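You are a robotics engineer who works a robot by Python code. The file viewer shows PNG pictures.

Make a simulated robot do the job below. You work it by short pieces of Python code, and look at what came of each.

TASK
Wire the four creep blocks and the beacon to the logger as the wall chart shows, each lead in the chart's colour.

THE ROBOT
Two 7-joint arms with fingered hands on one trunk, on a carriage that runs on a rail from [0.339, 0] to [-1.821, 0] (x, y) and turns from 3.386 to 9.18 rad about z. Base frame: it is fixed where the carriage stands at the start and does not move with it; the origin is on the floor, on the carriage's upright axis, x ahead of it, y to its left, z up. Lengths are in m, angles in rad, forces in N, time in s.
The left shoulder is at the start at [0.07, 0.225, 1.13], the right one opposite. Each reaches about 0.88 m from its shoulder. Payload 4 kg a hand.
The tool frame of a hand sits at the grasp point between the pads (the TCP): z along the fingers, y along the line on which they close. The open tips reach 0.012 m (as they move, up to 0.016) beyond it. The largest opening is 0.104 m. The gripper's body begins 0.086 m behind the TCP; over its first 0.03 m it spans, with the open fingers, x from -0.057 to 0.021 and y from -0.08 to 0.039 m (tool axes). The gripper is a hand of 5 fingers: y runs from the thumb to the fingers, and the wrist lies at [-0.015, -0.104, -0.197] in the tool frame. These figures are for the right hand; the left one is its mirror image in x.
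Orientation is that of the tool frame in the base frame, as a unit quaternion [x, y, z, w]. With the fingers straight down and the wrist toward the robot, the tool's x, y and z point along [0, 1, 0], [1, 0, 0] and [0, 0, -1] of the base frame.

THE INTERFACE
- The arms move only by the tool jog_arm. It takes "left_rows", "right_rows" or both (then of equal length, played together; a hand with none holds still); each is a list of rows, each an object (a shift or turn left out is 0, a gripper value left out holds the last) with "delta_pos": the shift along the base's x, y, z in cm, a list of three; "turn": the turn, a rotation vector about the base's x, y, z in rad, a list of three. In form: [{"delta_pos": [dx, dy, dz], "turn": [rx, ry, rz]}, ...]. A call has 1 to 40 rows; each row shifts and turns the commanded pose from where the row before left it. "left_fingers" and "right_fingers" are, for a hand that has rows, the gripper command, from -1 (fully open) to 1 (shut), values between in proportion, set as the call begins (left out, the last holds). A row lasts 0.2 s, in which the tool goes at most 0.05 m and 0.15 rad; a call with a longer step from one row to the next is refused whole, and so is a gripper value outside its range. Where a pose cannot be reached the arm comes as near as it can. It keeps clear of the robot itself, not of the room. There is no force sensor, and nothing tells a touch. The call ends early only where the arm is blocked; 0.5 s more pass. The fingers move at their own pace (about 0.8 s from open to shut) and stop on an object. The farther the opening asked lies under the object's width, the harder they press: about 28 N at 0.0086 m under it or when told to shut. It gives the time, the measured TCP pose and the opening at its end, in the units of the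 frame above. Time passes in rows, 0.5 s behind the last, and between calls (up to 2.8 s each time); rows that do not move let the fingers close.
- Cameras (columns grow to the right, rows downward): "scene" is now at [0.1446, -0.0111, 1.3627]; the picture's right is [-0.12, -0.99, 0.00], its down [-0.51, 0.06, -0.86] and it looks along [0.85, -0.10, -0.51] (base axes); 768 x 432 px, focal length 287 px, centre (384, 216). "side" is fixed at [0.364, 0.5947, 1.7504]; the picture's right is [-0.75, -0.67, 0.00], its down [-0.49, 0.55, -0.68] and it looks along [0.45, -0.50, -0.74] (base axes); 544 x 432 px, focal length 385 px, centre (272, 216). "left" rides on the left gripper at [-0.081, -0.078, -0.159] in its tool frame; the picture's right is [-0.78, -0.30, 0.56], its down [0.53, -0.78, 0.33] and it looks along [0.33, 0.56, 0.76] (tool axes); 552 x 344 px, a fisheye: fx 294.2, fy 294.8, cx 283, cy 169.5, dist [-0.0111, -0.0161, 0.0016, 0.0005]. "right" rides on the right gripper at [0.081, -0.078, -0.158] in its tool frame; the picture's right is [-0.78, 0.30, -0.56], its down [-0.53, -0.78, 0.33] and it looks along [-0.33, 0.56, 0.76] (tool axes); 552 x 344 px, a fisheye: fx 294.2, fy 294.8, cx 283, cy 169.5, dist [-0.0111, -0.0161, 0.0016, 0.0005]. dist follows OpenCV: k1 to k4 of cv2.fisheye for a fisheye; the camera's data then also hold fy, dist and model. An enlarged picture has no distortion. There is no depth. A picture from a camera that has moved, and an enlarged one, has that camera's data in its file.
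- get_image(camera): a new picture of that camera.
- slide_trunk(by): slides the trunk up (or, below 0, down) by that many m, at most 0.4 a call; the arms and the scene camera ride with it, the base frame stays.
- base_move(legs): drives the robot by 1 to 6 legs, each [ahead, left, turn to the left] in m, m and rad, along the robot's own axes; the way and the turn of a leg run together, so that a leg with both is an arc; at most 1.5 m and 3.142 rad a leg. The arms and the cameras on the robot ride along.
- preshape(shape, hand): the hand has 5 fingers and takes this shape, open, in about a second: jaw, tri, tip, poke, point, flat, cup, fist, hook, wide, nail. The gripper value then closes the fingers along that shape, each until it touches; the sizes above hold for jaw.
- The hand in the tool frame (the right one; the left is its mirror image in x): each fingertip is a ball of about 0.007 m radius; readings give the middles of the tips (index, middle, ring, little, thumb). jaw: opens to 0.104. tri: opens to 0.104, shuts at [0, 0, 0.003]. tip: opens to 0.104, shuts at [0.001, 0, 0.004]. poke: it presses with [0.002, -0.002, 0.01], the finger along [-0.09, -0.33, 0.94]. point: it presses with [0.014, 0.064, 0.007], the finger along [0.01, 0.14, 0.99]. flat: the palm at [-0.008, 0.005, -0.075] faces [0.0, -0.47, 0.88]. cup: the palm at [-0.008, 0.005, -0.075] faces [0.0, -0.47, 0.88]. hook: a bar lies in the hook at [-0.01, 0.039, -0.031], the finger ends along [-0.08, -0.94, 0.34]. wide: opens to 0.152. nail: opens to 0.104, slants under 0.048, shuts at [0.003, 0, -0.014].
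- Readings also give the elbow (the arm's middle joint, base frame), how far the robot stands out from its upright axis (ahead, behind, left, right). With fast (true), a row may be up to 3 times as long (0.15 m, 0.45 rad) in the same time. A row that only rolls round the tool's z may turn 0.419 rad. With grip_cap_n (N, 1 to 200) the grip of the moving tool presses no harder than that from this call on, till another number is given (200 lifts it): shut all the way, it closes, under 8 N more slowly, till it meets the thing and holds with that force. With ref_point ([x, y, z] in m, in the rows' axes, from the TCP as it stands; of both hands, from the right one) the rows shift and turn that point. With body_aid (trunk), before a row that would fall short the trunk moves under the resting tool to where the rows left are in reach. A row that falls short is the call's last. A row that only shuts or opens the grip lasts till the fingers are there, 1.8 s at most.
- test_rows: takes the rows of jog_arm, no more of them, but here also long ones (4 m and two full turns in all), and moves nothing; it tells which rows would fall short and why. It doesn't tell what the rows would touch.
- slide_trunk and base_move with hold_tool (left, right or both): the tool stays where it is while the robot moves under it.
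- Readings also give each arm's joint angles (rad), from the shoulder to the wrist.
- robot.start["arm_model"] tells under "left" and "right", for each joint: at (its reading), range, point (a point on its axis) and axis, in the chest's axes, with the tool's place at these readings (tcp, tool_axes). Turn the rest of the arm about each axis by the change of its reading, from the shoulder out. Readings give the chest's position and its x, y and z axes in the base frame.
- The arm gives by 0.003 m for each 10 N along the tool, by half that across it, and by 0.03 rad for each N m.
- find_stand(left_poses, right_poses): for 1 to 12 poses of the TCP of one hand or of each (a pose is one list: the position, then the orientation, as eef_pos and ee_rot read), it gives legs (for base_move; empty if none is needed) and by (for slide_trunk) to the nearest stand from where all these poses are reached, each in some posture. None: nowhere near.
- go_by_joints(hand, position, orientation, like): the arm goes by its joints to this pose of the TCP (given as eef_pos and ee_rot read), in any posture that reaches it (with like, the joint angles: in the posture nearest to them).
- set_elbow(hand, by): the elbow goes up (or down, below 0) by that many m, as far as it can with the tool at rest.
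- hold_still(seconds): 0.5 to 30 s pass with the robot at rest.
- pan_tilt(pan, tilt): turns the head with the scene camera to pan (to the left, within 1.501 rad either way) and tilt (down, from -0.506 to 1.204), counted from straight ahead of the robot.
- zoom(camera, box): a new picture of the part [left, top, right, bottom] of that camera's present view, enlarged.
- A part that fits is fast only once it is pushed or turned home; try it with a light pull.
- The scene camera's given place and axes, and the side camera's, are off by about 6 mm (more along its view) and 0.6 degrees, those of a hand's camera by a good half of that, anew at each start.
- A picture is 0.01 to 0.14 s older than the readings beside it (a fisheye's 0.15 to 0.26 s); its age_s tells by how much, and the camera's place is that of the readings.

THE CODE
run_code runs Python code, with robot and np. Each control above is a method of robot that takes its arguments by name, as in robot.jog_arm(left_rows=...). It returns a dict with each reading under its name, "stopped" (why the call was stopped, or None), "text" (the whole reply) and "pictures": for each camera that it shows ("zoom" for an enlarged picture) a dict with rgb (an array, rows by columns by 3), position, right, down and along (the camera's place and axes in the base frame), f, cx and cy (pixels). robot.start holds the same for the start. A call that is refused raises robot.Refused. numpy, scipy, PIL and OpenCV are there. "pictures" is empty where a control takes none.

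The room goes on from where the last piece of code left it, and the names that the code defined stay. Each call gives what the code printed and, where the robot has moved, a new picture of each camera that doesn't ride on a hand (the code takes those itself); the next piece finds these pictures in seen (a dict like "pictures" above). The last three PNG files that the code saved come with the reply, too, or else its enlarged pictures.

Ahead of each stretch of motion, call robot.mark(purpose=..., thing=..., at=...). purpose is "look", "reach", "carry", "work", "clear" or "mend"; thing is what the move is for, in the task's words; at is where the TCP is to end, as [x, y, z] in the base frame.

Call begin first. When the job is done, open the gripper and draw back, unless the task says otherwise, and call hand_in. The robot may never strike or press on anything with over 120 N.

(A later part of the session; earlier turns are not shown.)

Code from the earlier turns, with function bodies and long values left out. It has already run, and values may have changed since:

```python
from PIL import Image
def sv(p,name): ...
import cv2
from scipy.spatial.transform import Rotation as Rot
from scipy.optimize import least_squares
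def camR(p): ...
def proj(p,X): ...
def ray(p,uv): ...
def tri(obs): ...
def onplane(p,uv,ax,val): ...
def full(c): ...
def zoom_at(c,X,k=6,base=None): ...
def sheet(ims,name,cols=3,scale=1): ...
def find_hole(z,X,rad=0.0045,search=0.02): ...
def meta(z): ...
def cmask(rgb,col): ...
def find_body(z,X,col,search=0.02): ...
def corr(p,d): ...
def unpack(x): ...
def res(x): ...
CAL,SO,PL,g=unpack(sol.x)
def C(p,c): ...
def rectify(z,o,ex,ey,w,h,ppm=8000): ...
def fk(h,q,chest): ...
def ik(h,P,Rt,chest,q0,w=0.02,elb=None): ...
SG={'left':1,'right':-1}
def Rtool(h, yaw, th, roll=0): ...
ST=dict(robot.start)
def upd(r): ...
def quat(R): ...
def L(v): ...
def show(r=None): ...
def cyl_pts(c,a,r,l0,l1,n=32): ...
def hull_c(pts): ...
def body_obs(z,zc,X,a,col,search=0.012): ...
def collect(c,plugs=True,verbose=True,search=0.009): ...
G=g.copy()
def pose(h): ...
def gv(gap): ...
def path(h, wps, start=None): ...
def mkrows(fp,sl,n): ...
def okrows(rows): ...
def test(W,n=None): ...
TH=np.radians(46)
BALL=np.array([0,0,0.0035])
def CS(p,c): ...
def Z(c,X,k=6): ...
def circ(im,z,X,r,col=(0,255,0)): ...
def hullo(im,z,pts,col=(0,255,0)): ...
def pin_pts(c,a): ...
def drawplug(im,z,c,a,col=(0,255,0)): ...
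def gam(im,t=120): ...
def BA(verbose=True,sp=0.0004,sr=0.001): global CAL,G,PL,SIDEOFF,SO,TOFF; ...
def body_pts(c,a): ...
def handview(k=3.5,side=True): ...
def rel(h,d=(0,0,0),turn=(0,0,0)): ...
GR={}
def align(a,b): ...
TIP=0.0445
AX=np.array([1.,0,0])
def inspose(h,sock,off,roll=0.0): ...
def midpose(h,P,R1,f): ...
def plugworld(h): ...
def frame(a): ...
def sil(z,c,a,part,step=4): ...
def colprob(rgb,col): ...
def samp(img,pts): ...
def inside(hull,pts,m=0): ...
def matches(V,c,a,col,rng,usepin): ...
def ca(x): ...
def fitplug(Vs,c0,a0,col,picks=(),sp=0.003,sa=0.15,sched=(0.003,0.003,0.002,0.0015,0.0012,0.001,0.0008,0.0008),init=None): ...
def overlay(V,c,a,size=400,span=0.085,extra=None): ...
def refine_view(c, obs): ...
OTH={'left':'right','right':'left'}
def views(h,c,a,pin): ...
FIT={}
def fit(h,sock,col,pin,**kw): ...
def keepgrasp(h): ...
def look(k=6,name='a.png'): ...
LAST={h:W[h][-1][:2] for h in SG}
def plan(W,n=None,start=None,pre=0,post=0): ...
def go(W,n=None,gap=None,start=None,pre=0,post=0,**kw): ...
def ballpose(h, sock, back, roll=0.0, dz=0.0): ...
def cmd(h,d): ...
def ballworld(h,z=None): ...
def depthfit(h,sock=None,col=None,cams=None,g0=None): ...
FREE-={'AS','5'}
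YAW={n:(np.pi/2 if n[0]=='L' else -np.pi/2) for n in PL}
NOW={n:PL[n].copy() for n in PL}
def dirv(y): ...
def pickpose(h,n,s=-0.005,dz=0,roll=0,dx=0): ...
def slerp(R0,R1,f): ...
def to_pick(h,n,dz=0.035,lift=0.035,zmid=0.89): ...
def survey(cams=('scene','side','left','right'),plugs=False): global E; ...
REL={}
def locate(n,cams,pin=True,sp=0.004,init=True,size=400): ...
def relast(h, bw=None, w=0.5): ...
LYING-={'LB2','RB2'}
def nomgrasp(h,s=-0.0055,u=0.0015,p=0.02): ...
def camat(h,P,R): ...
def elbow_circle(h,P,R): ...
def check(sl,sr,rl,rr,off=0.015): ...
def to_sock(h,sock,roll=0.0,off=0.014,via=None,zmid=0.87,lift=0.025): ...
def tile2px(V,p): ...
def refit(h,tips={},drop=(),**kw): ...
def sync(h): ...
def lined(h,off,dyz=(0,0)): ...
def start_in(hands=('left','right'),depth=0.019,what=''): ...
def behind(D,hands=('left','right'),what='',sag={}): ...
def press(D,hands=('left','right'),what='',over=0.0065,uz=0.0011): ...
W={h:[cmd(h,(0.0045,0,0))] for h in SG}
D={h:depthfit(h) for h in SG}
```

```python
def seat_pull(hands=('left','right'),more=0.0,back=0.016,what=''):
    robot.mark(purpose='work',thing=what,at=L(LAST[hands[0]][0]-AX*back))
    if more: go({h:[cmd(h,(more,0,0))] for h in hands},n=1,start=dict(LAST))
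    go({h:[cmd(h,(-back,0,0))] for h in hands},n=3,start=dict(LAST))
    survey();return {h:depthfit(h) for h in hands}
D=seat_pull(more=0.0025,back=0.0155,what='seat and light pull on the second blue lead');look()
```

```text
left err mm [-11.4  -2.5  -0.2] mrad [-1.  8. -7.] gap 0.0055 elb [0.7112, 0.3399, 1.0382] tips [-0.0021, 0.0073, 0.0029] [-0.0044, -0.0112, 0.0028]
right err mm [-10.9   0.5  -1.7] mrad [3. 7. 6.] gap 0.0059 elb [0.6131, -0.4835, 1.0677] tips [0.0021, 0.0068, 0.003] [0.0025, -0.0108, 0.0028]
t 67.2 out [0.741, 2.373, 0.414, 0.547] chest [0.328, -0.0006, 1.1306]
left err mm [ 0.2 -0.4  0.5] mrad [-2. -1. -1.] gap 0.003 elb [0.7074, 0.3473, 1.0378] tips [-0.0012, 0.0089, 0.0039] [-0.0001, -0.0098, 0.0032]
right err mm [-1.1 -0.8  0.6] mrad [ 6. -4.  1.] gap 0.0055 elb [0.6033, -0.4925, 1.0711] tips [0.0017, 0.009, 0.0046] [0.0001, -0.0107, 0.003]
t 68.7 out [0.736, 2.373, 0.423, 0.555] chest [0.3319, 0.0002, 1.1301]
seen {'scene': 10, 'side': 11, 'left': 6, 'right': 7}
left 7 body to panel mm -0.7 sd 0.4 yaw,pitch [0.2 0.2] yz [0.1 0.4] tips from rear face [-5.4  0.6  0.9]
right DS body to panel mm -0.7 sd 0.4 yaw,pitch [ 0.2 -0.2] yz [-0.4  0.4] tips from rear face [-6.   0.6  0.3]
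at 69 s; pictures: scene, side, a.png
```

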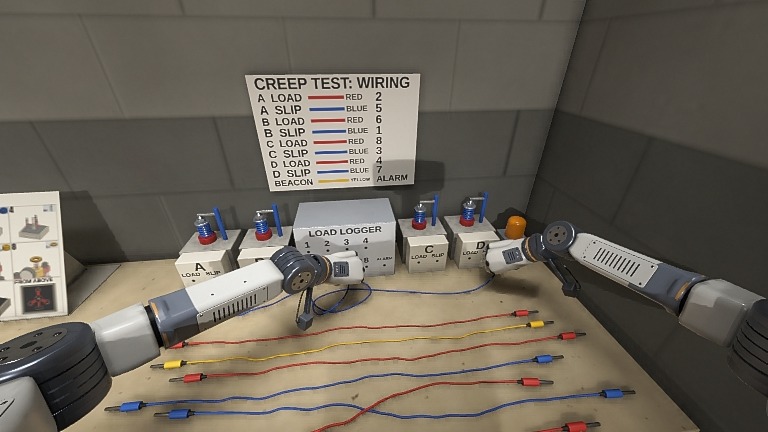

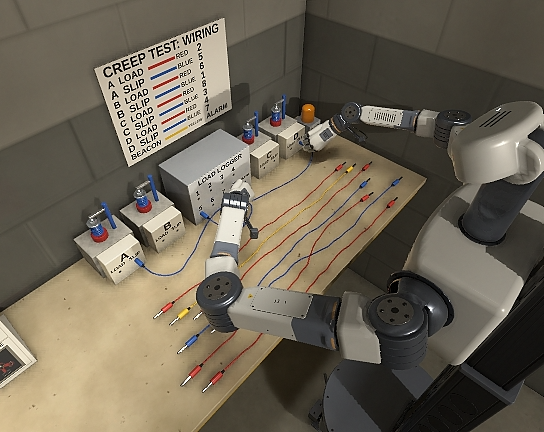

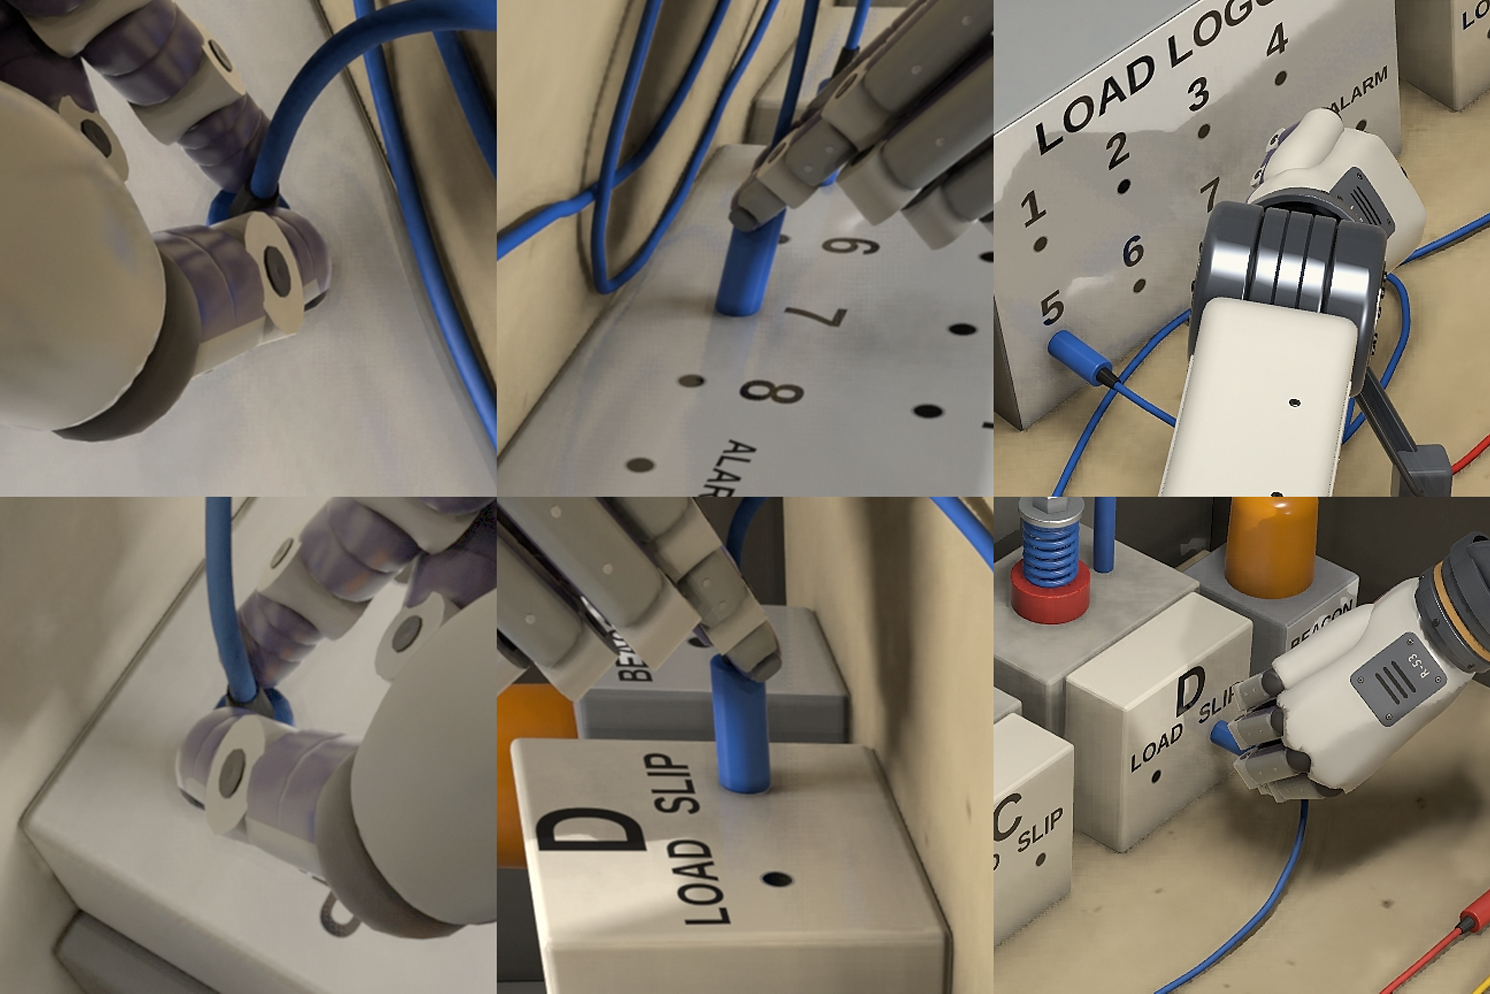

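```python
FREE-={'7','DS'}
def qfrom(h,P,R,elb,q0,ch):
    def f(q):
        p,Rr,pts,_=fk(h,q,ch);return np.concatenate([(p-P)*100,Rot.from_matrix(Rr@R.T).as_rotvec()*30,(pts[3]-elb)*3])
    return least_squares(f,q0).x
def simarm(h,q,wps,start,ch,w=np.ones(7),n=40,trace=False):
    fp,sl,_=path(h,wps,start);q=np.array(q,float);tr=[];Wi=np.diag(1/np.asarray(w))
    for s in np.linspace(0,1,n+1)[1:]:
        P=fp(s);R=sl(s).as_matrix()
        for it in range(2):
            p,Rr,pts,ax=fk(h,q,ch);J=np.vstack([np.cross(ax,p-pts).T,ax.T]);e=np.concatenate([P-p,Rot.from_matrix(R@Rr.T).as_rotvec()])
            q=q+Wi@J.T@np.linalg.solve(J@Wi@J.T+1e-6*np.eye(6),e)
        tr.append(np.concatenate([pts[3],q]))
    return (q,np.array(tr)) if trace else (q,pts[3])
ch=np.array([0.3315,0,1.129]);qp=np.array([1.15,0.6,-1.3,1.3,0.3,-1.3,0.5]);qi=np.array([1.25,0.7,-1.5,1.2,1.6,-0.5,-1.4])
def pk(h,P): return (np.array(P),Rtool(h,SG[h]*np.pi/2,TH))
def ins(h,P,ro): return (np.array(P),Rtool(h,0,TH,ro))
def mid(a,b,P,f): return (np.array(P),slerp(a[1],b[1],f))
cases=[]
a=pk('left',[1.029,0.456,0.81]);b=ins('left',[1.023,0.01,0.843],0);cases.append(('left',a,[0.6498,0.4446,1.0484],qp,[mid(a,b,[1.029,0.452,0.835],0),mid(a,b,[0.965,0.36,0.885],0.25),mid(a,b,[0.955,0.13,0.88],0.75),b],[0.7156,0.3552,1.1045]))
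a=pk('right',[1.013,-0.318,0.81]);b=ins('right',[1.023,-0.393,0.843],0.25);cases.append(('right',a,[0.67,-0.3938,1.0053],qp,[mid(a,b,[1.013,-0.314,0.835],0),mid(a,b,[1.012,-0.325,0.86],0.55),b],[0.5818,-0.51,1.078]))
a=pk('right',[1.018,-0.42,0.851]);b=ins('right',[1.018,0.11,0.842],0);cases.append(('right',a,[0.6351,-0.4408,1.0094],qp,[mid(a,b,[0.995,-0.16,0.87],0.5),b],[0.7233,-0.2652,1.026]))
a=pk('left',[1.027,0.339,0.85]);b=ins('left',[1.018,0.357,0.842],0.1);cases.append(('left',a,[0.6688,0.4076,1.0187],qp,[mid(a,b,[1.005,0.35,0.855],0.5),b],[0.5793,0.509,1.0694]))
a=ins('left',[1.051,0.357,0.842],0.1);b=pk('left',[1.027,0.456,0.845]);cases.append(('left',a,[0.6057,0.488,1.0631],qi,[mid(a,b,[1.039,0.357,0.877],0),mid(a,b,[1.015,0.406,0.89],0.55),b],[0.6471,0.4528,1.0657]))
a=ins('right',[1.06,0.11,0.845],0);b=pk('right',[1.012,-0.321,0.845]);cases.append(('right',a,[0.727,-0.243,1.042],qi,[mid(a,b,[1.048,0.11,0.88],0),mid(a,b,[1.015,-0.105,0.89],0.55),b],[0.6689,-0.4003,1.0204]))
Q0=[qfrom(h,*a,np.array(e0),q0,ch) for h,a,e0,q0,wps,e1 in cases]
for w in ([1]*7,[2,2,2,2,1,1,1],[4,4,4,4,1,1,1],[1,1,1,1,2,2,2]):
    print(w,[np.round((simarm(h,q,wps,a,ch,w)[1]-e1)*1000).astype(int).tolist() for (h,a,e0,q0,wps,e1),q in zip(cases,Q0)])
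Image.fromarray(np.zeros((8,8,3),np.uint8)).save('n.png') if False else None
```

```text
[1, 1, 1, 1, 1, 1, 1] [[-1, 2, 1], [0, 1, -2], [-2, -2, -7], [-1, 0, -5], [-6, 6, 1], [1, -3, -3]]
[2, 2, 2, 2, 1, 1, 1] [[-7, 8, -25], [-2, 1, -9], [-8, 0, -24], [-2, -1, -10], [-8, 6, -7], [4, -5, 11]]
[4, 4, 4, 4, 1, 1, 1] [[-11, 10, -42], [-3, 2, -13], [-12, 2, -34], [-3, -1, -13], [-9, 6, -11], [7, -6, 20]]
[1, 1, 1, 1, 2, 2, 2] [[3, -7, 25], [1, 0, 7], [5, -3, 16], [0, 0, 0], [-3, 6, 11], [-4, 1, -20]]
at 69 s; pictures: none, as the robot has not moved
```

```python
SEQ=[('R1','BL','6',0.0,0.2),('Y','AM','BE',0.25,0.6),('R2','8','CL',0.25,0.0),('B3','BS','1',0.0,0.2),('R3','4','DL',0.25,0.1),('B4','3','CS',0.25,0.0),('R4','AL','2',0.15,0.2)]
def swivel(h,q,ch,dz):
    P,R,pts,_=fk(h,q,ch);z=pts[3][2]
    for t in np.linspace(0,1,6)[1:]:
        def f(qq):
            p,Rr,pt,_=fk(h,qq,ch);return np.concatenate([(p-P)*100,Rot.from_matrix(Rr@R.T).as_rotvec()*30,[(pt[3][2]-z-dz*t)*10]])
        q=least_squares(f,q).x
    return q
def summ(h,tr):
    return 'elb |y|max %.3f zmin %.3f x@ %.2f q4max %.2f q3 %.2f q5 %.2f..%.2f q7 %.2f..%.2f q6 %.2f..end %.2f'%(np.abs(tr[:,1]).max(),tr[:,2].min(),tr[tr[:,2].argmin(),0],tr[:,6].max(),tr[:,5].min(),tr[:,7].min(),tr[:,7].max(),tr[:,9].min(),tr[:,9].max(),tr[:,8].min(),tr[-1,8])
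def simall(h,dz,seq=SEQ):
    keep=dict(LAST);q=swivel(h,np.array(ST[h+'_joint angles']),ch,dz);print(h,dz,'elbow now',fk(h,q,ch)[2][3])
    for n,sl,sr,rl,rr in seq:
        nn=('L' if h=='left' else 'R')+n;s,ro=(sl,rl) if h=='left' else (sr,rr)
        w=to_pick(h,nn)+[pickpose(h,nn)];q,t1=simarm(h,q,w,LAST[h],ch,n=30,trace=True);LAST[h]=w[-1][:2]
        w=to_sock(h,s,ro)+[ballpose(h,s,0.035,ro)];q,t2=simarm(h,q,w,LAST[h],ch,n=30,trace=True);LAST[h]=w[-1][:2]
        print('  ',nn,summ(h,t1));print('   ->',s,summ(h,t2))
    LAST.update(keep)
for h in SG: GR[h]=nomgrasp(h)
simall('right',0);simall('right',-0.1);simall('left',0)
```

```text
right 0 elbow now [ 0.608  -0.4897  1.072 ]
   RR1 elb |y|max 0.528 zmin 1.050 x@ 0.60 q4max 1.92 q3 -1.72 q5 0.29..2.02 q7 -2.03..0.80 q6 -1.52..end -1.49
   -> 6 elb |y|max 0.502 zmin 1.053 x@ 0.60 q4max 1.97 q3 -1.80 q5 0.30..1.11 q7 -0.62..0.79 q6 -1.53..end -0.53
   RY elb |y|max 0.521 zmin 1.076 x@ 0.58 q4max 2.05 q3 -1.79 q5 0.30..1.12 q7 -0.60..0.89 q6 -1.50..end -1.48
   -> BE elb |y|max 0.541 zmin 1.079 x@ 0.58 q4max 2.01 q3 -2.03 q5 0.31..1.97 q7 -2.12..0.88 q6 -1.51..end -0.64
   RR2 elb |y|max 0.550 zmin 1.107 x@ 0.53 q4max 2.08 q3 -2.12 q5 0.27..1.95 q7 -2.09..0.95 q6 -1.38..end -1.36
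   -> CL elb |y|max 0.551 zmin 1.109 x@ 0.53 q4max 2.13 q3 -2.44 q5 0.25..0.61 q7 0.08..0.93 q6 -1.39..end 0.25
   RB3 elb |y|max 0.530 zmin 1.104 x@ 0.58 q4max 2.31 q3 -2.50 q5 0.29..0.64 q7 0.18..1.14 q6 -1.68..end -1.66
   -> 1 elb |y|max 0.521 zmin 1.107 x@ 0.58 q4max 2.34 q3 -2.10 q5 0.31..1.37 q7 -0.58..1.13 q6 -1.69..end -0.51
   RR3 elb |y|max 0.474 zmin 1.135 x@ 0.65 q4max 2.45 q3 -2.37 q5 0.45..1.38 q7 -0.58..1.47 q6 -1.82..end -1.81
   -> DL elb |y|max 0.525 zmin 1.140 x@ 0.65 q4max 2.44 q3 -2.67 q5 -0.01..0.50 q7 0.49..1.46 q6 -1.83..end 0.48
   RB4 elb |y|max 0.564 zmin 1.032 x@ 0.38 q4max 2.45 q3 -3.43 q5 -0.02..0.21 q7 0.54..1.04 q6 -1.50..end -1.47
   -> CS elb |y|max 0.565 zmin 1.044 x@ 0.39 q4max 2.45 q3 -3.31 q5 -0.12..0.15 q7 0.48..0.77 q6 -1.51..end 0.32
   RR4 elb |y|max 0.506 zmin 1.143 x@ 0.63 q4max 2.65 q3 -2.76 q5 -0.12..0.34 q7 0.70..1.64 q6 -1.89..end -1.88
   -> 2 elb |y|max 0.486 zmin 1.149 x@ 0.62 q4max 2.66 q3 -2.80 q5 0.28..1.18 q7 0.31..1.63 q6 -1.90..end 0.12
right -0.1 elbow now [ 0.6022 -0.451   0.972 ]
   RR1 elb |y|max 0.489 zmin 0.880 x@ 0.53 q4max 1.92 q3 -0.54 q5 -0.17..1.41 q7 -1.96..0.14 q6 -1.59..end -1.53
   -> 6 elb |y|max 0.431 zmin 0.882 x@ 0.54 q4max 1.97 q3 -0.97 q5 -0.16..0.70 q7 -1.07..0.13 q6 -1.59..end -0.93
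   RY elb |y|max 0.465 zmin 0.900 x@ 0.50 q4max 2.05 q3 -0.96 q5 -0.10..0.70 q7 -1.06..0.24 q6 -1.60..end -1.54
   -> BE elb |y|max 0.524 zmin 0.901 x@ 0.51 q4max 2.01 q3 -0.76 q5 -0.09..1.30 q7 -2.09..0.22 q6 -1.60..end -1.03
   RR2 elb |y|max 0.534 zmin 0.963 x@ 0.46 q4max 2.08 q3 -0.76 q5 0.05..1.29 q7 -2.07..0.42 q6 -1.49..end -1.45
   -> CL elb |y|max 0.537 zmin 0.965 x@ 0.47 q4max 2.13 q3 -0.97 q5 0.07..1.49 q7 -1.54..0.41 q6 -1.50..end -0.71
   RB3 elb |y|max 0.519 zmin 0.956 x@ 0.49 q4max 2.31 q3 -1.00 q5 -0.03..1.48 q7 -1.50..0.58 q6 -1.78..end -1.73
   -> 1 elb |y|max 0.511 zmin 0.954 x@ 0.61 q4max 2.34 q3 -1.13 q5 -0.01..0.80 q7 -0.93..0.57 q6 -1.79..end -0.96
   RR3 elb |y|max 0.491 zmin 0.942 x@ 0.51 q4max 2.45 q3 -1.12 q5 -0.10..0.81 q7 -0.92..0.67 q6 -2.01..end -1.95
   -> DL elb |y|max 0.545 zmin 0.942 x@ 0.52 q4max 2.44 q3 -1.20 q5 -0.09..1.89 q7 -1.96..0.66 q6 -2.01..end -0.76
   RB4 elb |y|max 0.566 zmin 1.034 x@ 0.60 q4max 2.45 q3 -1.38 q5 0.04..1.88 q7 -1.93..0.97 q6 -1.48..end -1.47
   -> CS elb |y|max 0.566 zmin 1.046 x@ 0.63 q4max 2.45 q3 -1.53 q5 0.04..1.98 q7 -1.79..0.95 q6 -1.50..end -0.54
   RR4 elb |y|max 0.549 zmin 1.032 x@ 0.51 q4max 2.65 q3 -1.69 q5 -0.04..1.96 q7 -1.76..1.06 q6 -1.99..end -1.95
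   -> 2 elb |y|max 0.538 zmin 1.034 x@ 0.51 q4max 2.66 q3 -1.64 q5 -0.02..1.09 q7 -0.75..1.05 q6 -2.00..end -0.76
left 0 elbow now [0.7033 0.3527 1.0364]
   LR1 elb |y|max 0.489 zmin 1.001 x@ 0.59 q4max 1.92 q3 -1.50 q5 0.18..1.16 q7 -0.83..0.64 q6 -1.58..end -1.55
   -> BL elb |y|max 0.522 zmin 1.004 x@ 0.59 q4max 1.94 q3 -1.66 q5 0.19..2.09 q7 -1.89..0.63 q6 -1.59..end -0.55
   LY elb |y|max 0.514 zmin 1.042 x@ 0.60 q4max 2.06 q3 -1.82 q5 0.26..2.07 q7 -1.85..0.86 q6 -1.66..end -1.63
   -> AM elb |y|max 0.497 zmin 1.045 x@ 0.60 q4max 2.07 q3 -1.73 q5 0.27..1.08 q7 -0.66..0.85 q6 -1.67..end -0.62
   LR2 elb |y|max 0.477 zmin 1.050 x@ 0.63 q4max 2.15 q3 -1.75 q5 0.31..1.09 q7 -0.65..1.02 q6 -1.82..end -1.79
   -> 8 elb |y|max 0.475 zmin 1.054 x@ 0.63 q4max 2.16 q3 -1.93 q5 0.31..1.17 q7 -0.58..1.01 q6 -1.82..end -0.50
   LB3 elb |y|max 0.534 zmin 1.095 x@ 0.56 q4max 2.28 q3 -2.00 q5 0.26..1.18 q7 -0.57..1.06 q6 -1.63..end -1.61
   -> BS elb |y|max 0.543 zmin 1.098 x@ 0.56 q4max 2.29 q3 -2.46 q5 0.20..0.58 q7 0.09..1.05 q6 -1.64..end 0.29
   LR3 elb |y|max 0.562 zmin 1.116 x@ 0.49 q4max 2.43 q3 -2.52 q5 0.12..0.61 q7 0.20..1.09 q6 -1.55..end -1.54
   -> 4 elb |y|max 0.560 zmin 1.118 x@ 0.48 q4max 2.47 q3 -2.26 q5 0.14..1.42 q7 -0.59..1.07 q6 -1.56..end -0.46
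   LB4 elb |y|max 0.448 zmin 1.147 x@ 0.67 q4max 2.37 q3 -2.37 q5 0.54..1.44 q7 -0.59..1.50 q6 -1.77..end -1.76
   -> 3 elb |y|max 0.441 zmin 1.152 x@ 0.67 q4max 2.37 q3 -2.82 q5 0.51..1.28 q7 0.08..1.49 q6 -1.78..end 0.14
   LR4 elb |y|max 0.554 zmin 1.158 x@ 0.54 q4max 2.62 q3 -2.92 q5 0.12..1.33 q7 0.04..1.41 q6 -1.66..end -1.66
   -> AL elb |y|max 0.561 zmin 1.137 x@ 0.63 q4max 2.56 q3 -3.40 q5 -0.29..0.17 q7 0.55..1.39 q6 -1.68..end 0.64
at 69 s; pictures: none, as the robot has not moved
```

```python
def chk(W,hands=None):
    c=np.array(ST['chest position'])
    for h in W:
        q,tr=simarm(h,ST[h+'_joint angles'],W[h],LAST[h],c,trace=True);print(h,summ(h,tr),'end elb',tr[-1,:3])
survey()
ims=locate('LR1',['side'])+locate('RR1',['scene','side'])
sheet(ims,'a.png',3)
P,R=LAST['right'];e=pickpose('right','RR1',dz=0.035)
wr=[(P+[-0.012,0,0.035],R,0.7),(np.array([1.015,-0.375,0.89]),slerp(R,e[1],0.55)),(np.array([0.965,-0.385,0.875]),slerp(R,e[1],0.9)),e]
W={'left':to_pick('left','LR1'),'right':wr};chk(W)
q,_=simarm('right',ST['right_joint angles'],wr,LAST['right'],ch)
for dz in(-0.15,-0.19,-0.22):
    q2=swivel('right',q,ch,dz);keep=dict(LAST);LAST['right']=e;print(dz,fk('right',q2,ch)[2][3])
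    for k,(n,sl,sr,rl,rr) in enumerate(SEQ[:4]):
        w=(to_pick('right','R'+n) if k else [])+[pickpose('right','R'+n)];q2,t1=simarm('right',q2,w,LAST['right'],ch,n=25,trace=True);LAST['right']=w[-1][:2]
        w=to_sock('right',sr,rr)+[ballpose('right',sr,0.035,rr)];q2,t2=simarm('right',q2,w,LAST['right'],ch,n=25,trace=True);LAST['right']=w[-1][:2]
        t=np.vstack([t1,t2]);o=t[t[:,0]>0.56];print('  ',n,summ('right',t),'zmin over bench %.3f'%o[:,2].min())
    LAST.update(keep)
```

```text
seen {'scene': 10, 'side': 11, 'left': 6, 'right': 7}
LR1 at [0.9202 0.3879 0.8081] moved mm [ 0.3  0.1 -0. ] yaw 88.8 shifts [-0. -0.]
RR1 at [ 0.9079 -0.4021  0.8081] moved mm [-0.4  2.3  0. ] yaw -90.6 shifts [ 0.2 -0.1 -0.2  0.2]
left elb |y|max 0.483 zmin 1.013 x@ 0.59 q4max 1.89 q3 -1.50 q5 0.22..1.16 q7 -0.84..0.58 q6 -1.58..end -1.58 end elb [0.5918 0.4827 1.0133]
right elb |y|max 0.515 zmin 1.063 x@ 0.60 q4max 1.86 q3 -1.72 q5 0.34..2.02 q7 -2.04..0.75 q6 -1.55..end -1.55 end elb [ 0.5967 -0.4959  1.0628]
-0.15 [ 0.5514 -0.4408  0.9124]
   R1 elb |y|max 0.451 zmin 0.903 x@ 0.54 q4max 1.97 q3 -1.06 q5 -0.10..0.75 q7 -1.02..0.26 q6 -1.62..end -0.89 zmin over bench 0.919
   Y elb |y|max 0.531 zmin 0.929 x@ 0.51 q4max 2.05 q3 -1.05 q5 -0.02..1.37 q7 -2.08..0.36 q6 -1.61..end -0.98 zmin over bench 0.930
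   R2 elb |y|max 0.546 zmin 0.996 x@ 0.48 q4max 2.13 q3 -1.14 q5 0.10..1.58 q7 -2.05..0.54 q6 -1.48..end -0.63 zmin over bench 1.000
   B3 elb |y|max 0.528 zmin 0.987 x@ 0.62 q4max 2.34 q3 -1.25 q5 0.04..1.57 q7 -1.49..0.70 q6 -1.78..end -0.90 zmin over bench 0.987
-0.19 [ 0.5418 -0.3995  0.8724]
   R1 elb |y|max 0.412 zmin 0.864 x@ 0.53 q4max 1.97 q3 -0.91 q5 -0.23..0.67 q7 -1.11..0.07 q6 -1.60..end -0.96 zmin over bench 0.881
   Y elb |y|max 0.519 zmin 0.882 x@ 0.50 q4max 2.05 q3 -0.90 q5 -0.15..1.27 q7 -2.10..0.16 q6 -1.60..end -1.05 zmin over bench 0.893
   R2 elb |y|max 0.528 zmin 0.941 x@ 0.46 q4max 2.13 q3 -0.90 q5 0.01..1.45 q7 -2.07..0.34 q6 -1.50..end -0.74 zmin over bench 0.964
   B3 elb |y|max 0.513 zmin 0.942 x@ 0.59 q4max 2.34 q3 -1.09 q5 -0.06..1.44 q7 -1.50..0.53 q6 -1.79..end -0.98 zmin over bench 0.942
-0.22 [ 0.5362 -0.3503  0.8424]
   R1 elb |y|max 0.364 zmin 0.835 x@ 0.52 q4max 1.97 q3 -0.77 q5 -0.36..0.58 q7 -1.20..-0.11 q6 -1.55..end -1.01 zmin over bench 0.853
   Y elb |y|max 0.501 zmin 0.843 x@ 0.49 q4max 2.05 q3 -0.75 q5 -0.27..1.17 q7 -2.13..-0.05 q6 -1.56..end -1.12 zmin over bench 0.859
   R2 elb |y|max 0.502 zmin 0.879 x@ 0.44 q4max 2.13 q3 -0.70 q5 -0.11..1.33 q7 -2.11..0.07 q6 -1.51..end -0.86 zmin over bench 0.929
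   B3 elb |y|max 0.480 zmin 0.892 x@ 0.46 q4max 2.34 q3 -0.96 q5 -0.19..1.32 q7 -1.53..0.31 q6 -1.77..end -1.03 zmin over bench 0.901
at 69 s; pictures: a.png
```

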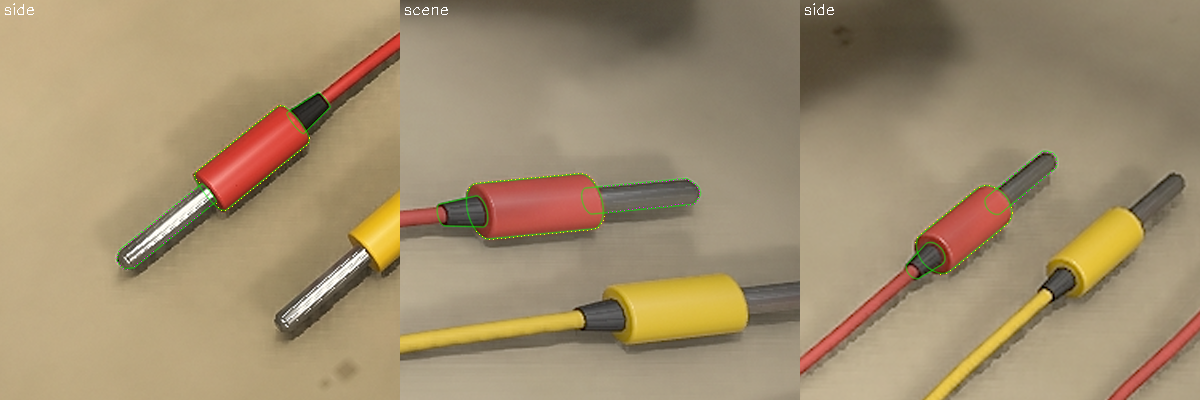

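```python
D=seat_pull(back=0.003,what='light pull on the second blue lead')
if max(D[h][0] for h in SG)<0.0005:
    P,R=LAST['right'];e=pickpose('right','RR1',dz=0.035)
    wr=[(P+[-0.008,0,0.035],R,0.7),(np.array([1.02,-0.36,0.89]),slerp(R,e[1],0.55)),(np.array([0.965,-0.37,0.875]),slerp(R,e[1],0.9)),e]
    W={'left':to_pick('left','LR1'),'right':wr};chk(W)
    robot.mark(purpose='reach',thing='plugs of the first red lead',at=L(W['left'][-1][0]))
    go(W,n=16,gap=0.022,start=dict(LAST),pre=1)
    upd(robot.set_elbow(hand='right',by=-0.15));show()
    survey()
    ims=locate('LR1',['left'])+locate('RR1',['right'])
    sheet(ims+[gam(cv2.resize(full(h)['rgb'],(642,400))) for h in SG],'a.png',2)
```

```text
left err mm [-0.8 -2.1 -0.7] mrad [-2. -1. -1.] gap 0.0029 elb [0.7051, 0.3504, 1.0347] tips [-0.0012, 0.0089, 0.0039] [-0.0001, -0.0098, 0.0032]
right err mm [-1.9 -0.4  0.8] mrad [ 7. -4.  4.] gap 0.0069 elb [0.603, -0.4954, 1.0747] tips [0.0001, 0.0098, 0.0037] [0.0001, -0.0107, 0.003]
t 70.3 out [0.733, 2.373, 0.425, 0.558] chest [0.3319, 0.0001, 1.1301]
seen {'scene': 10, 'side': 12, 'left': 6, 'right': 7}
left 7 body to panel mm -0.7 sd 0.4 yaw,pitch [0.2 0. ] yz [-0.1  0.3] tips from rear face [-9.5 -0.   0.4]
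right DS body to panel mm -0.5 sd 0.4 yaw,pitch [ 0.1 -0.3] yz [-0.4  0.4] tips from rear face [-9.5 -0.5  0.1]
left elb |y|max 0.482 zmin 1.013 x@ 0.59 q4max 1.90 q3 -1.50 q5 0.22..1.14 q7 -0.82..0.58 q6 -1.58..end -1.58 end elb [0.5915 0.4824 1.0126]
right elb |y|max 0.512 zmin 1.063 x@ 0.60 q4max 1.86 q3 -1.72 q5 0.34..2.02 q7 -2.03..0.75 q6 -1.55..end -1.55 end elb [ 0.5969 -0.4959  1.0629]
left err mm [-2.   2.2  0.1] mrad [ 4. -3. -3.] gap 0.0204 elb [0.5889, 0.4872, 1.0144] tips [0.0001, 0.0183, 0.0039] [0.0003, -0.0185, 0.0033]
right err mm [-0.3 -0.5 -1.1] mrad [-2. -5. -2.] gap 0.0215 elb [0.5972, -0.4979, 1.0647] tips [0.0005, 0.0169, 0.0037] [0.0003, -0.019, 0.0028]
t 74.8 out [0.628, 2.373, 0.562, 0.562] chest [0.3323, -0.0001, 1.1286]
left tcp [0.9179 0.3824 0.8458] gap 0.0204 q [ 0.986  0.932 -1.234  1.845  0.222 -1.576  0.586] elb [0.5912 0.4834 1.0136]
right tcp [ 0.9079 -0.3947  0.8449] gap 0.0215 q [ 0.576  0.74  -0.653  1.855 -0.038 -1.625  0.25 ] elb [ 0.5541 -0.4495  0.9198]
t 76.6 out [0.628, 2.373, 0.562, 0.526] chest [0.3316, -0.0001, 1.1298]
seen {'scene': 14, 'side': 14, 'left': 1, 'right': 2}
LR1 at [0.919  0.3846 0.808 ] moved mm [-1.2 -3.3 -0.1] yaw 88.6 shifts [ 0.3 -0.1]
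  tips [0.9175 0.3843 0.8425] by reading [0.918  0.3849 0.8434] by command [0.9201 0.3829 0.8431]
RR1 at [ 0.9075 -0.4015  0.808 ] moved mm [-0.4  0.6 -0.1] yaw -90.3 shifts [-0.4 -0.1]
  tips [ 0.9069 -0.3992  0.8424] by reading [ 0.9079 -0.3972  0.8425] by command [ 0.908  -0.3971  0.8431]
at 77 s; pictures: scene, side, a.png
```

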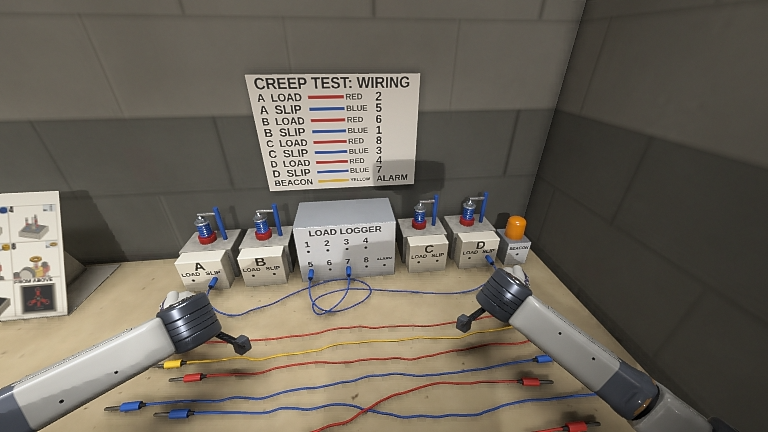

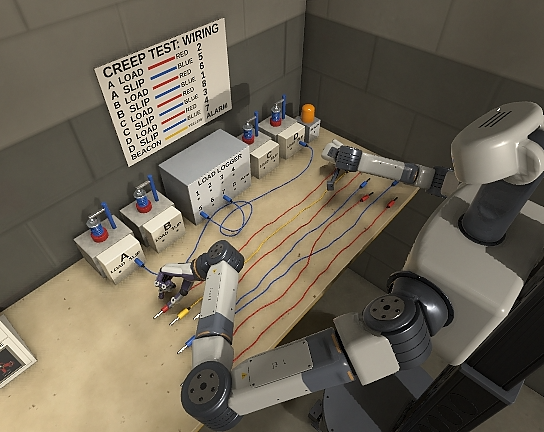

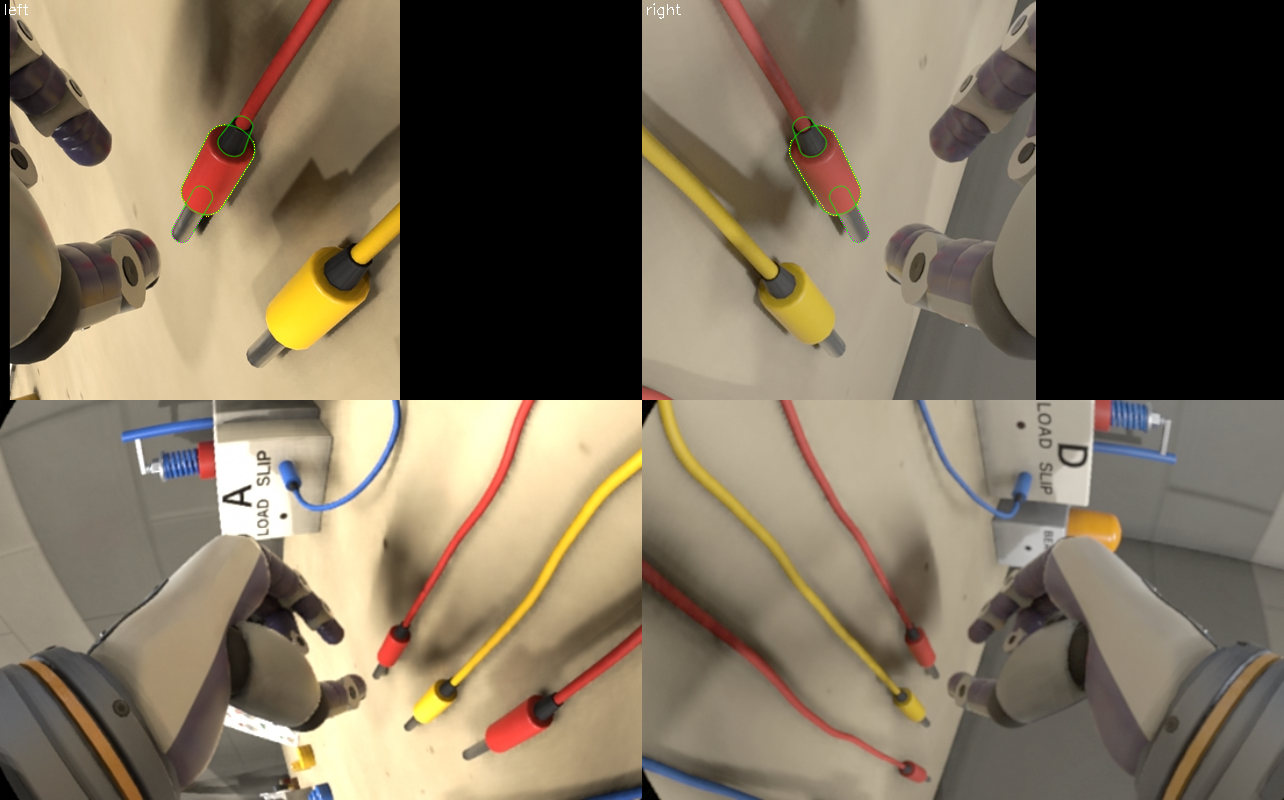

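```python
NOW['LR1']=np.array([0.9202,0.3879,0.8081]);NOW['RR1']=np.array([0.9079,-0.4021,0.8081])
def hover_fix(h,n,sp=0.0008):
    c=NOW[n].copy();c[2]=G[4];a=dirv(YAW[n]);z=corr(Z(h,c+a*0.008,3.5),refine_view(h,E.get(h)));Vs=[dict(cam=h,z=z,pin=0.017,sd=0.0013)]
    c,a,sd,sa,e=fitplug(Vs,c,a,n[1],sp=np.array([sp,sp,0.0002]),sa=np.array([0.03,0.01]))
    REL[h]=ballworld(h,z)-camR(z).T@np.array([e[0],e[1],0])
    print(n,'moved',np.round((c-NOW[n])*1000,1),'yaw',round(np.degrees(np.arctan2(a[1],a[0])),1),'shift',np.round(e*1000,1),'tips-cmd',np.round((REL[h]-LAST[h][0]-LAST[h][1]@BALL)*1000,1),'n',len(Vs[0]['M']))
    NOW[n]=c;YAW[n]=np.arctan2(a[1],a[0]);return overlay(Vs[0],c,a,400,0.12)
def grab(n,what,hands=('left','right')):
    N={h:('L' if h=='left' else 'R')+n for h in hands}
    for h in hands: hover_fix(h,N[h]);relast(h,REL[h],0.9)
    W={h:[pickpose(h,N[h],dz=-0.0003)] for h in hands}
    robot.mark(purpose='reach',thing=what,at=L(W[hands[0]][-1][0]))
    go(W,n=4,start=dict(LAST))
    go({h:[LAST[h]] for h in hands},n=1,gap=0.0,start=dict(LAST),grip_cap_n=16)
    for h in hands: LYING.discard(N[h]);GR[h]=nomgrasp(h)
    sheet([gam(Z(h,pose(h)[0],3.5)['rgb']) for h in SG],'a.png',2,1)
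def nomgrasp(h,s=-0.0055,u=0.0015,p=-0.02,yw=0.06):
    a=np.array([SG[h]*np.cos(TH+p),-yw,np.sin(TH+p)]);a/=np.linalg.norm(a);up=np.array([SG[h]*np.sin(TH),0,-np.cos(TH)]);return BALL-a*s-up*u,a
print({h:(FIT[h][3],) for h in SG})
grab('R1','plugs of the first red lead')
```

```text
{'left': ('7',), 'right': ('DS',)}
LR1 moved [-0.3 -0.7 -0. ] yaw 88.9 shift [ 1.4 -0.7] tips-cmd [-2.8  1.9  0.5] n 102
RR1 moved [ 0.   0.1 -0. ] yaw -90.4 shift [-0.8 -0.1] tips-cmd [-0.9 -2.2 -0.3] n 101
left err mm [ 1.5 -2.2  0.4] mrad [ 5. -2. -6.] gap 0.0205 elb [0.5896, 0.4729, 0.9988] tips [0.0001, 0.0183, 0.0039] [0.0012, -0.0187, 0.0032]
right err mm [-1.1  0.7  1.8] mrad [-4.  6.  3.] gap 0.0215 elb [0.5458, -0.4425, 0.912] tips [0.0005, 0.0169, 0.0037] [0.0003, -0.019, 0.0028]
t 77.8 out [0.631, 2.373, 0.553, 0.523] chest [0.3314, -0.0004, 1.1299]
left err mm [ 1.9 -2.1  1.5] mrad [ 5. -8. -6.] gap 0.005 elb [0.5896, 0.4729, 0.9988] tips [0.0007, 0.0133, 0.0047] [-0.0002, -0.0108, 0.0035]
right err mm [-1.2  0.4  2.1] mrad [-4.  6.  3.] gap 0.0097 elb [0.5449, -0.4451, 0.9116] tips [0.0013, 0.0109, 0.0041] [0.0005, -0.0127, 0.0029]
t 78.7 out [0.629, 2.373, 0.553, 0.523] chest [0.3314, -0.0006, 1.1298]
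at 79 s; pictures: scene, side, a.png
```

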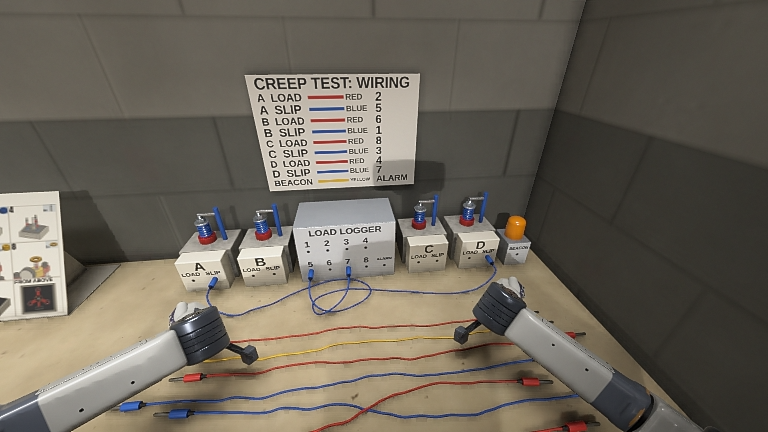

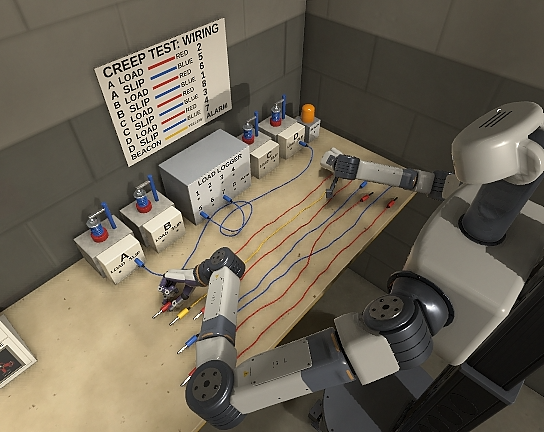

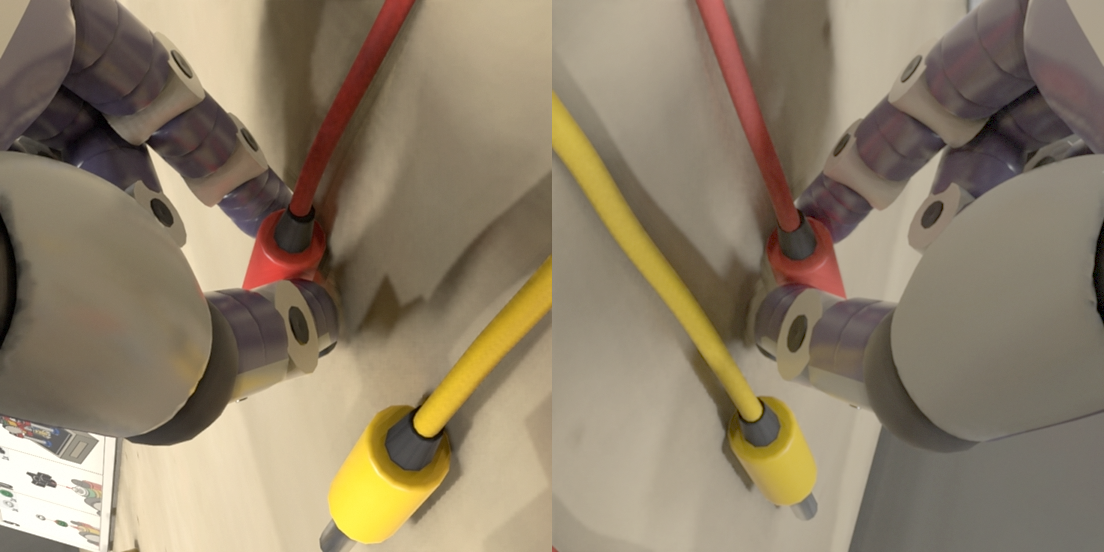

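```python
ROLL={'left':0.0,'right':0.05}
W={'left':to_sock('left','BL',ROLL['left'],via=[([0.965,0.32,0.87],0.55)]),'right':to_sock('right','6',ROLL['right'],via=[([0.95,-0.2,0.885],0.5),([0.995,0.035,0.875],0.95)])}
chk(W);test(W)
robot.mark(purpose='carry',thing='first red lead to B LOAD and logger 6',at=L(W['left'][-1][0]))
go(W,n=18,start=dict(LAST),pre=1)
def fit(h,sock,col,pin=None,**kw):
    c0,a0=plugworld(h);Vs=views(h,c0,a0,pin or {OTH[h]:0.017})
    c,a,sd,sa,e=fitplug(Vs,c0,a0,col,sa=0.08,**kw)
    # look for the pin's end along the plug in the other hand's picture, then fit again
    if len(Vs)>1:
        V=Vs[1];z=V['z'];ss=np.arange(0.036,0.054,0.0001);F=frame(a)
        v=c-z['position'];n=np.cross(a,v);n/=np.linalg.norm(n)
        pr=sum(samp(V['lg'],proj(z,c+np.outer(ss,a)+n*o)[None])[0] for o in np.linspace(-0.001,0.001,5))/5
        gr=np.linalg.norm(pr[8:]-pr[:-8],axis=1)*np.exp(-0.5*((ss[4:-4]-0.0455)/0.004)**2);s=ss[4:-4][gr.argmax()]
        ln=np.linalg.norm(np.cross(a,v/np.linalg.norm(v)));s0=0.0447+0.0016*np.sqrt(1-ln**2)/ln
        if abs(s-s0)>0.0006:
            print('  pin end off by',round((s-s0)*1000,1))
            c,a,sd,sa,e=fitplug(Vs,c0,a0,col,sa=0.08,picks=[(1,s0,proj(z,c+a*s)[0])],init=(c,a),sched=(0.0015,0.0012,0.001,0.0008,0.0008))
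    FIT[h]=(c,a,Vs,sock,col)
    print(h,sock,'tip-socket mm',np.round((c+a*TIP-SO[sock])*1000,1),'sd',np.round(sd*1000,1),'yaw,pitch deg',np.round(np.degrees([np.arctan2(a[1],a[0]),np.arcsin(a[2])]),1),'shifts',np.round(e*1000,1),'q6',ST[h+'_joint angles'][5])
    ims=[overlay(V,c,a,390,0.045 if V['cam']==h else 0.095,[SO[sock]]) for V in Vs[:2]]
    for cam in ['scene','side']:
        ims.append(overlay(views(h,c,a,{cam:0.03})[1],c,a,390,0.095,[SO[sock]]))
    return ims
survey()
sheet(fit('left','BL','R')+fit('right','6','R'),'a.png',4)
```

```text
left elb |y|max 0.522 zmin 1.001 x@ 0.59 q4max 1.94 q3 -1.52 q5 0.18..2.03 q7 -1.89..0.62 q6 -1.57..end -0.62 end elb [0.6044 0.4842 1.0445]
right elb |y|max 0.459 zmin 0.914 x@ 0.55 q4max 2.00 q3 -1.06 q5 -0.07..0.89 q7 -1.02..0.29 q6 -1.61..end -0.81 end elb [ 0.6893 -0.282   0.9568]
every row is in reach
left fingertips at the last pose, as now bent (base frame): [[1.027, 0.249, 0.838], [0.996, 0.267, 0.882], [1.003, 0.269, 0.899], [1.006, 0.27, 0.912], [1.027, 0.273, 0.84]]
right fingertips at the last pose, as now bent (base frame): [[1.026, 0.071, 0.838], [0.997, 0.058, 0.882], [1.002, 0.055, 0.9], [1.006, 0.055, 0.912], [1.027, 0.048, 0.84]]
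left err mm [ 3.2 -1.9 -0.3] mrad [3. 1. 7.] gap 0.0059 elb [0.6058, 0.483, 1.0473] tips [-0.0013, 0.0123, 0.0044] [-0.0002, -0.0108, 0.0035]
right err mm [-0.3 -0.   1.2] mrad [-1. -1. -1.] gap 0.0125 elb [0.6859, -0.2782, 0.9521] tips [0.0018, 0.011, 0.0025] [0.0014, -0.0136, 0.0026]
t 83.3 out [0.709, 2.373, 0.555, 0.355] chest [0.3306, 0.0001, 1.1308]
seen {'scene': 9, 'side': 13, 'left': 5, 'right': 3}
  pin end off by 3.1
left BL tip-socket mm [-11.3 -11.3  -1.6] sd [0.5 0.8 0.4] yaw,pitch deg [-9.2 -0.5] shifts [ 0.1 -0.1  0.1  0.1] q6 -0.613
right 6 tip-socket mm [-13.4   2.1  -2. ] sd [0.4 0.8 0.4] yaw,pitch deg [ 1.9 -2.7] shifts [-0.2 -0.1 -0.1  0.1] q6 -0.82
at 83 s; pictures: scene, side, a.png
```

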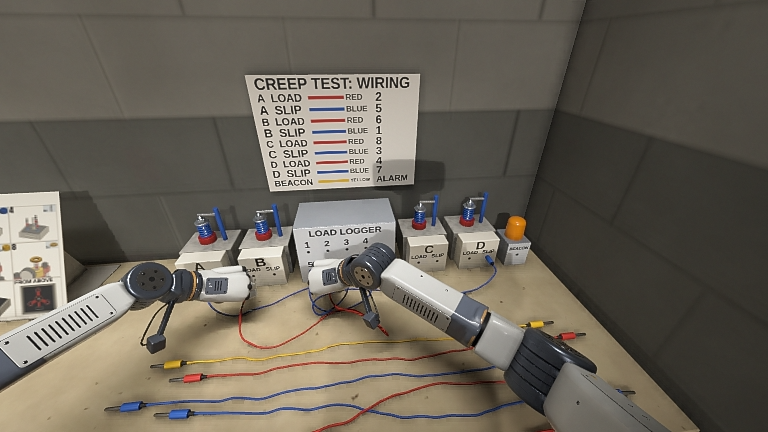

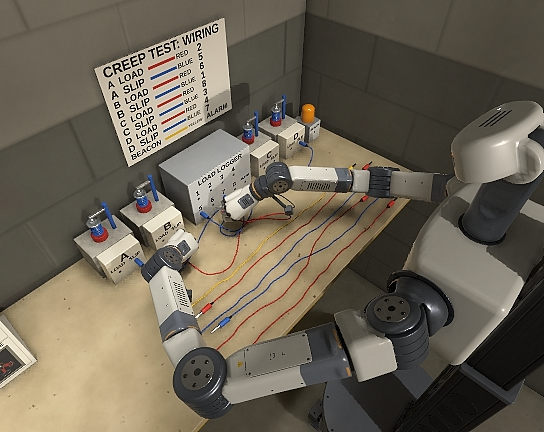

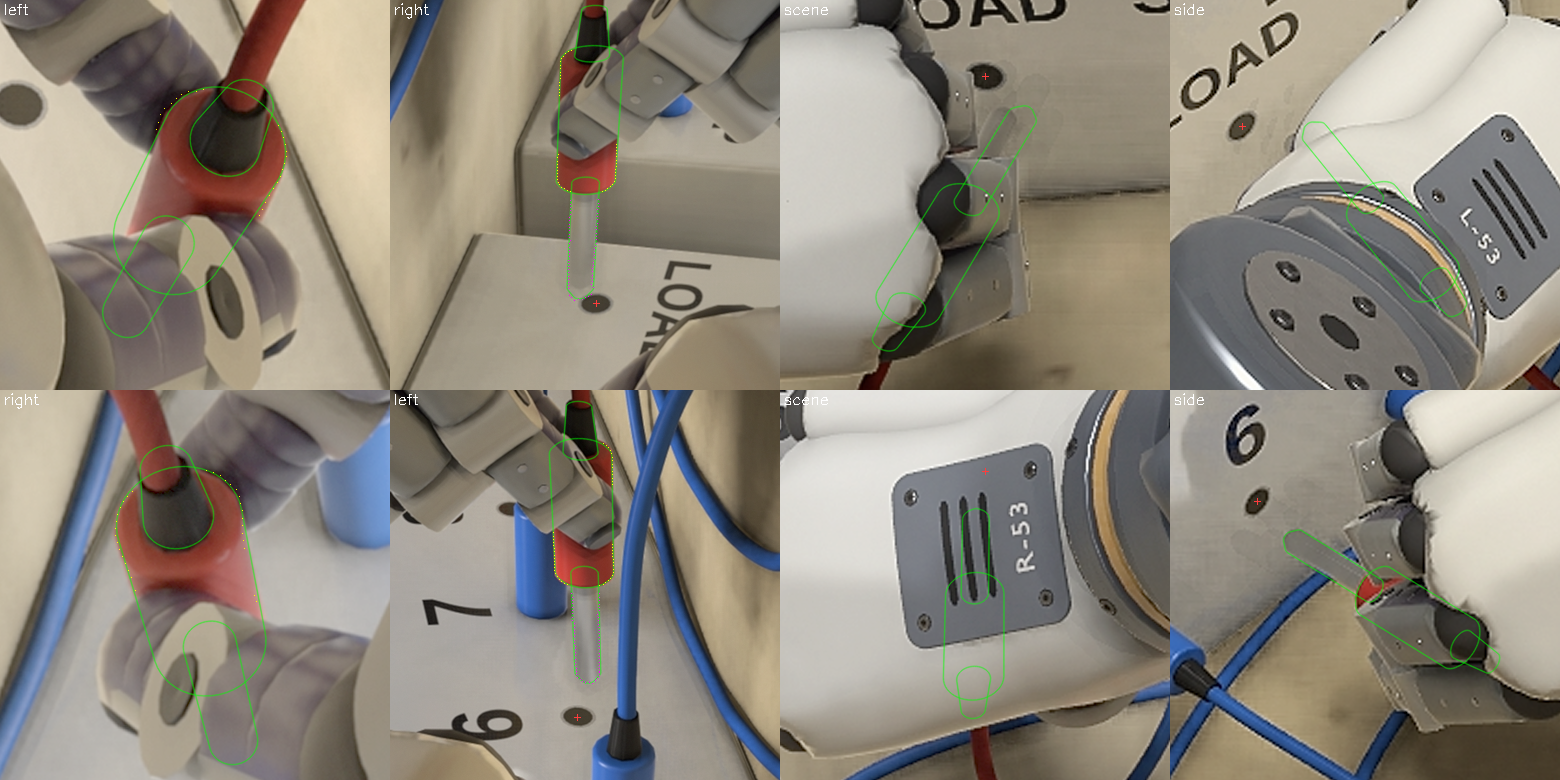

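```python
def report(h,sd,e):
    c,a,Vs,sock,col=FIT[h]
    print(h,sock,'tip-socket mm',np.round((c+a*TIP-SO[sock])*1000,1),'sd',np.round(sd*1000,1),'yaw,pitch deg',np.round(np.degrees([np.arctan2(a[1],a[0]),np.arcsin(a[2])]),1),'shifts',np.round(e*1000,1),'q6',ST[h+'_joint angles'][5])
    return [overlay(V,c,a,390,0.045 if V['cam']==h else 0.095,[SO[sock]]) for V in Vs]
def fit(h,sock,col):
    c0,a0=plugworld(h);Vs=views(h,c0,a0,{OTH[h]:0.017,'scene':0.03,'side':0.03})
    for V in Vs:
        if V['cam'] in('scene','side'): V['pin']=0.05   # shown only
    c,a,sd,sa,e=fitplug(Vs,c0,a0,col,sa=0.08);FIT[h]=(c,a,Vs,sock,col);return report(h,sd,e)
def refit(h,tips={},use={}):
    c,a,Vs,sock,col=FIT[h]
    picks=[(i,0.0435,tile2px(V,tips[V['cam']])) for i,V in enumerate(Vs) if V['cam'] in tips]
    for V in Vs:
        if V['cam'] in use: V['pin']=use[V['cam']]
    c0,a0=plugworld(h);c,a,sd,sa,e=fitplug(Vs,c0,a0,col,sa=0.08,picks=picks,init=(c,a),sched=(0.002,0.0015,0.0012,0.001,0.0008,0.0008));FIT[h]=(c,a,Vs,sock,col);return report(h,sd,e)
sheet(fit('left','BL','R')+fit('right','6','R'),'a.png',4)
```

```text
left BL tip-socket mm [-10.3  -6.1  -2.8] sd [0.4 0.7 0.4] yaw,pitch deg [-3.5 -1.7] shifts [ 0.2 -0.1  0.2  0.1  0.   0.   0.   0. ] q6 -0.613
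right 6 tip-socket mm [-13.5   2.2  -2. ] sd [0.4 0.8 0.4] yaw,pitch deg [ 2.  -2.7] shifts [-0.2 -0.1 -0.1  0.1  0.   0.   0.   0. ] q6 -0.82
at 83 s; pictures: a.png
```

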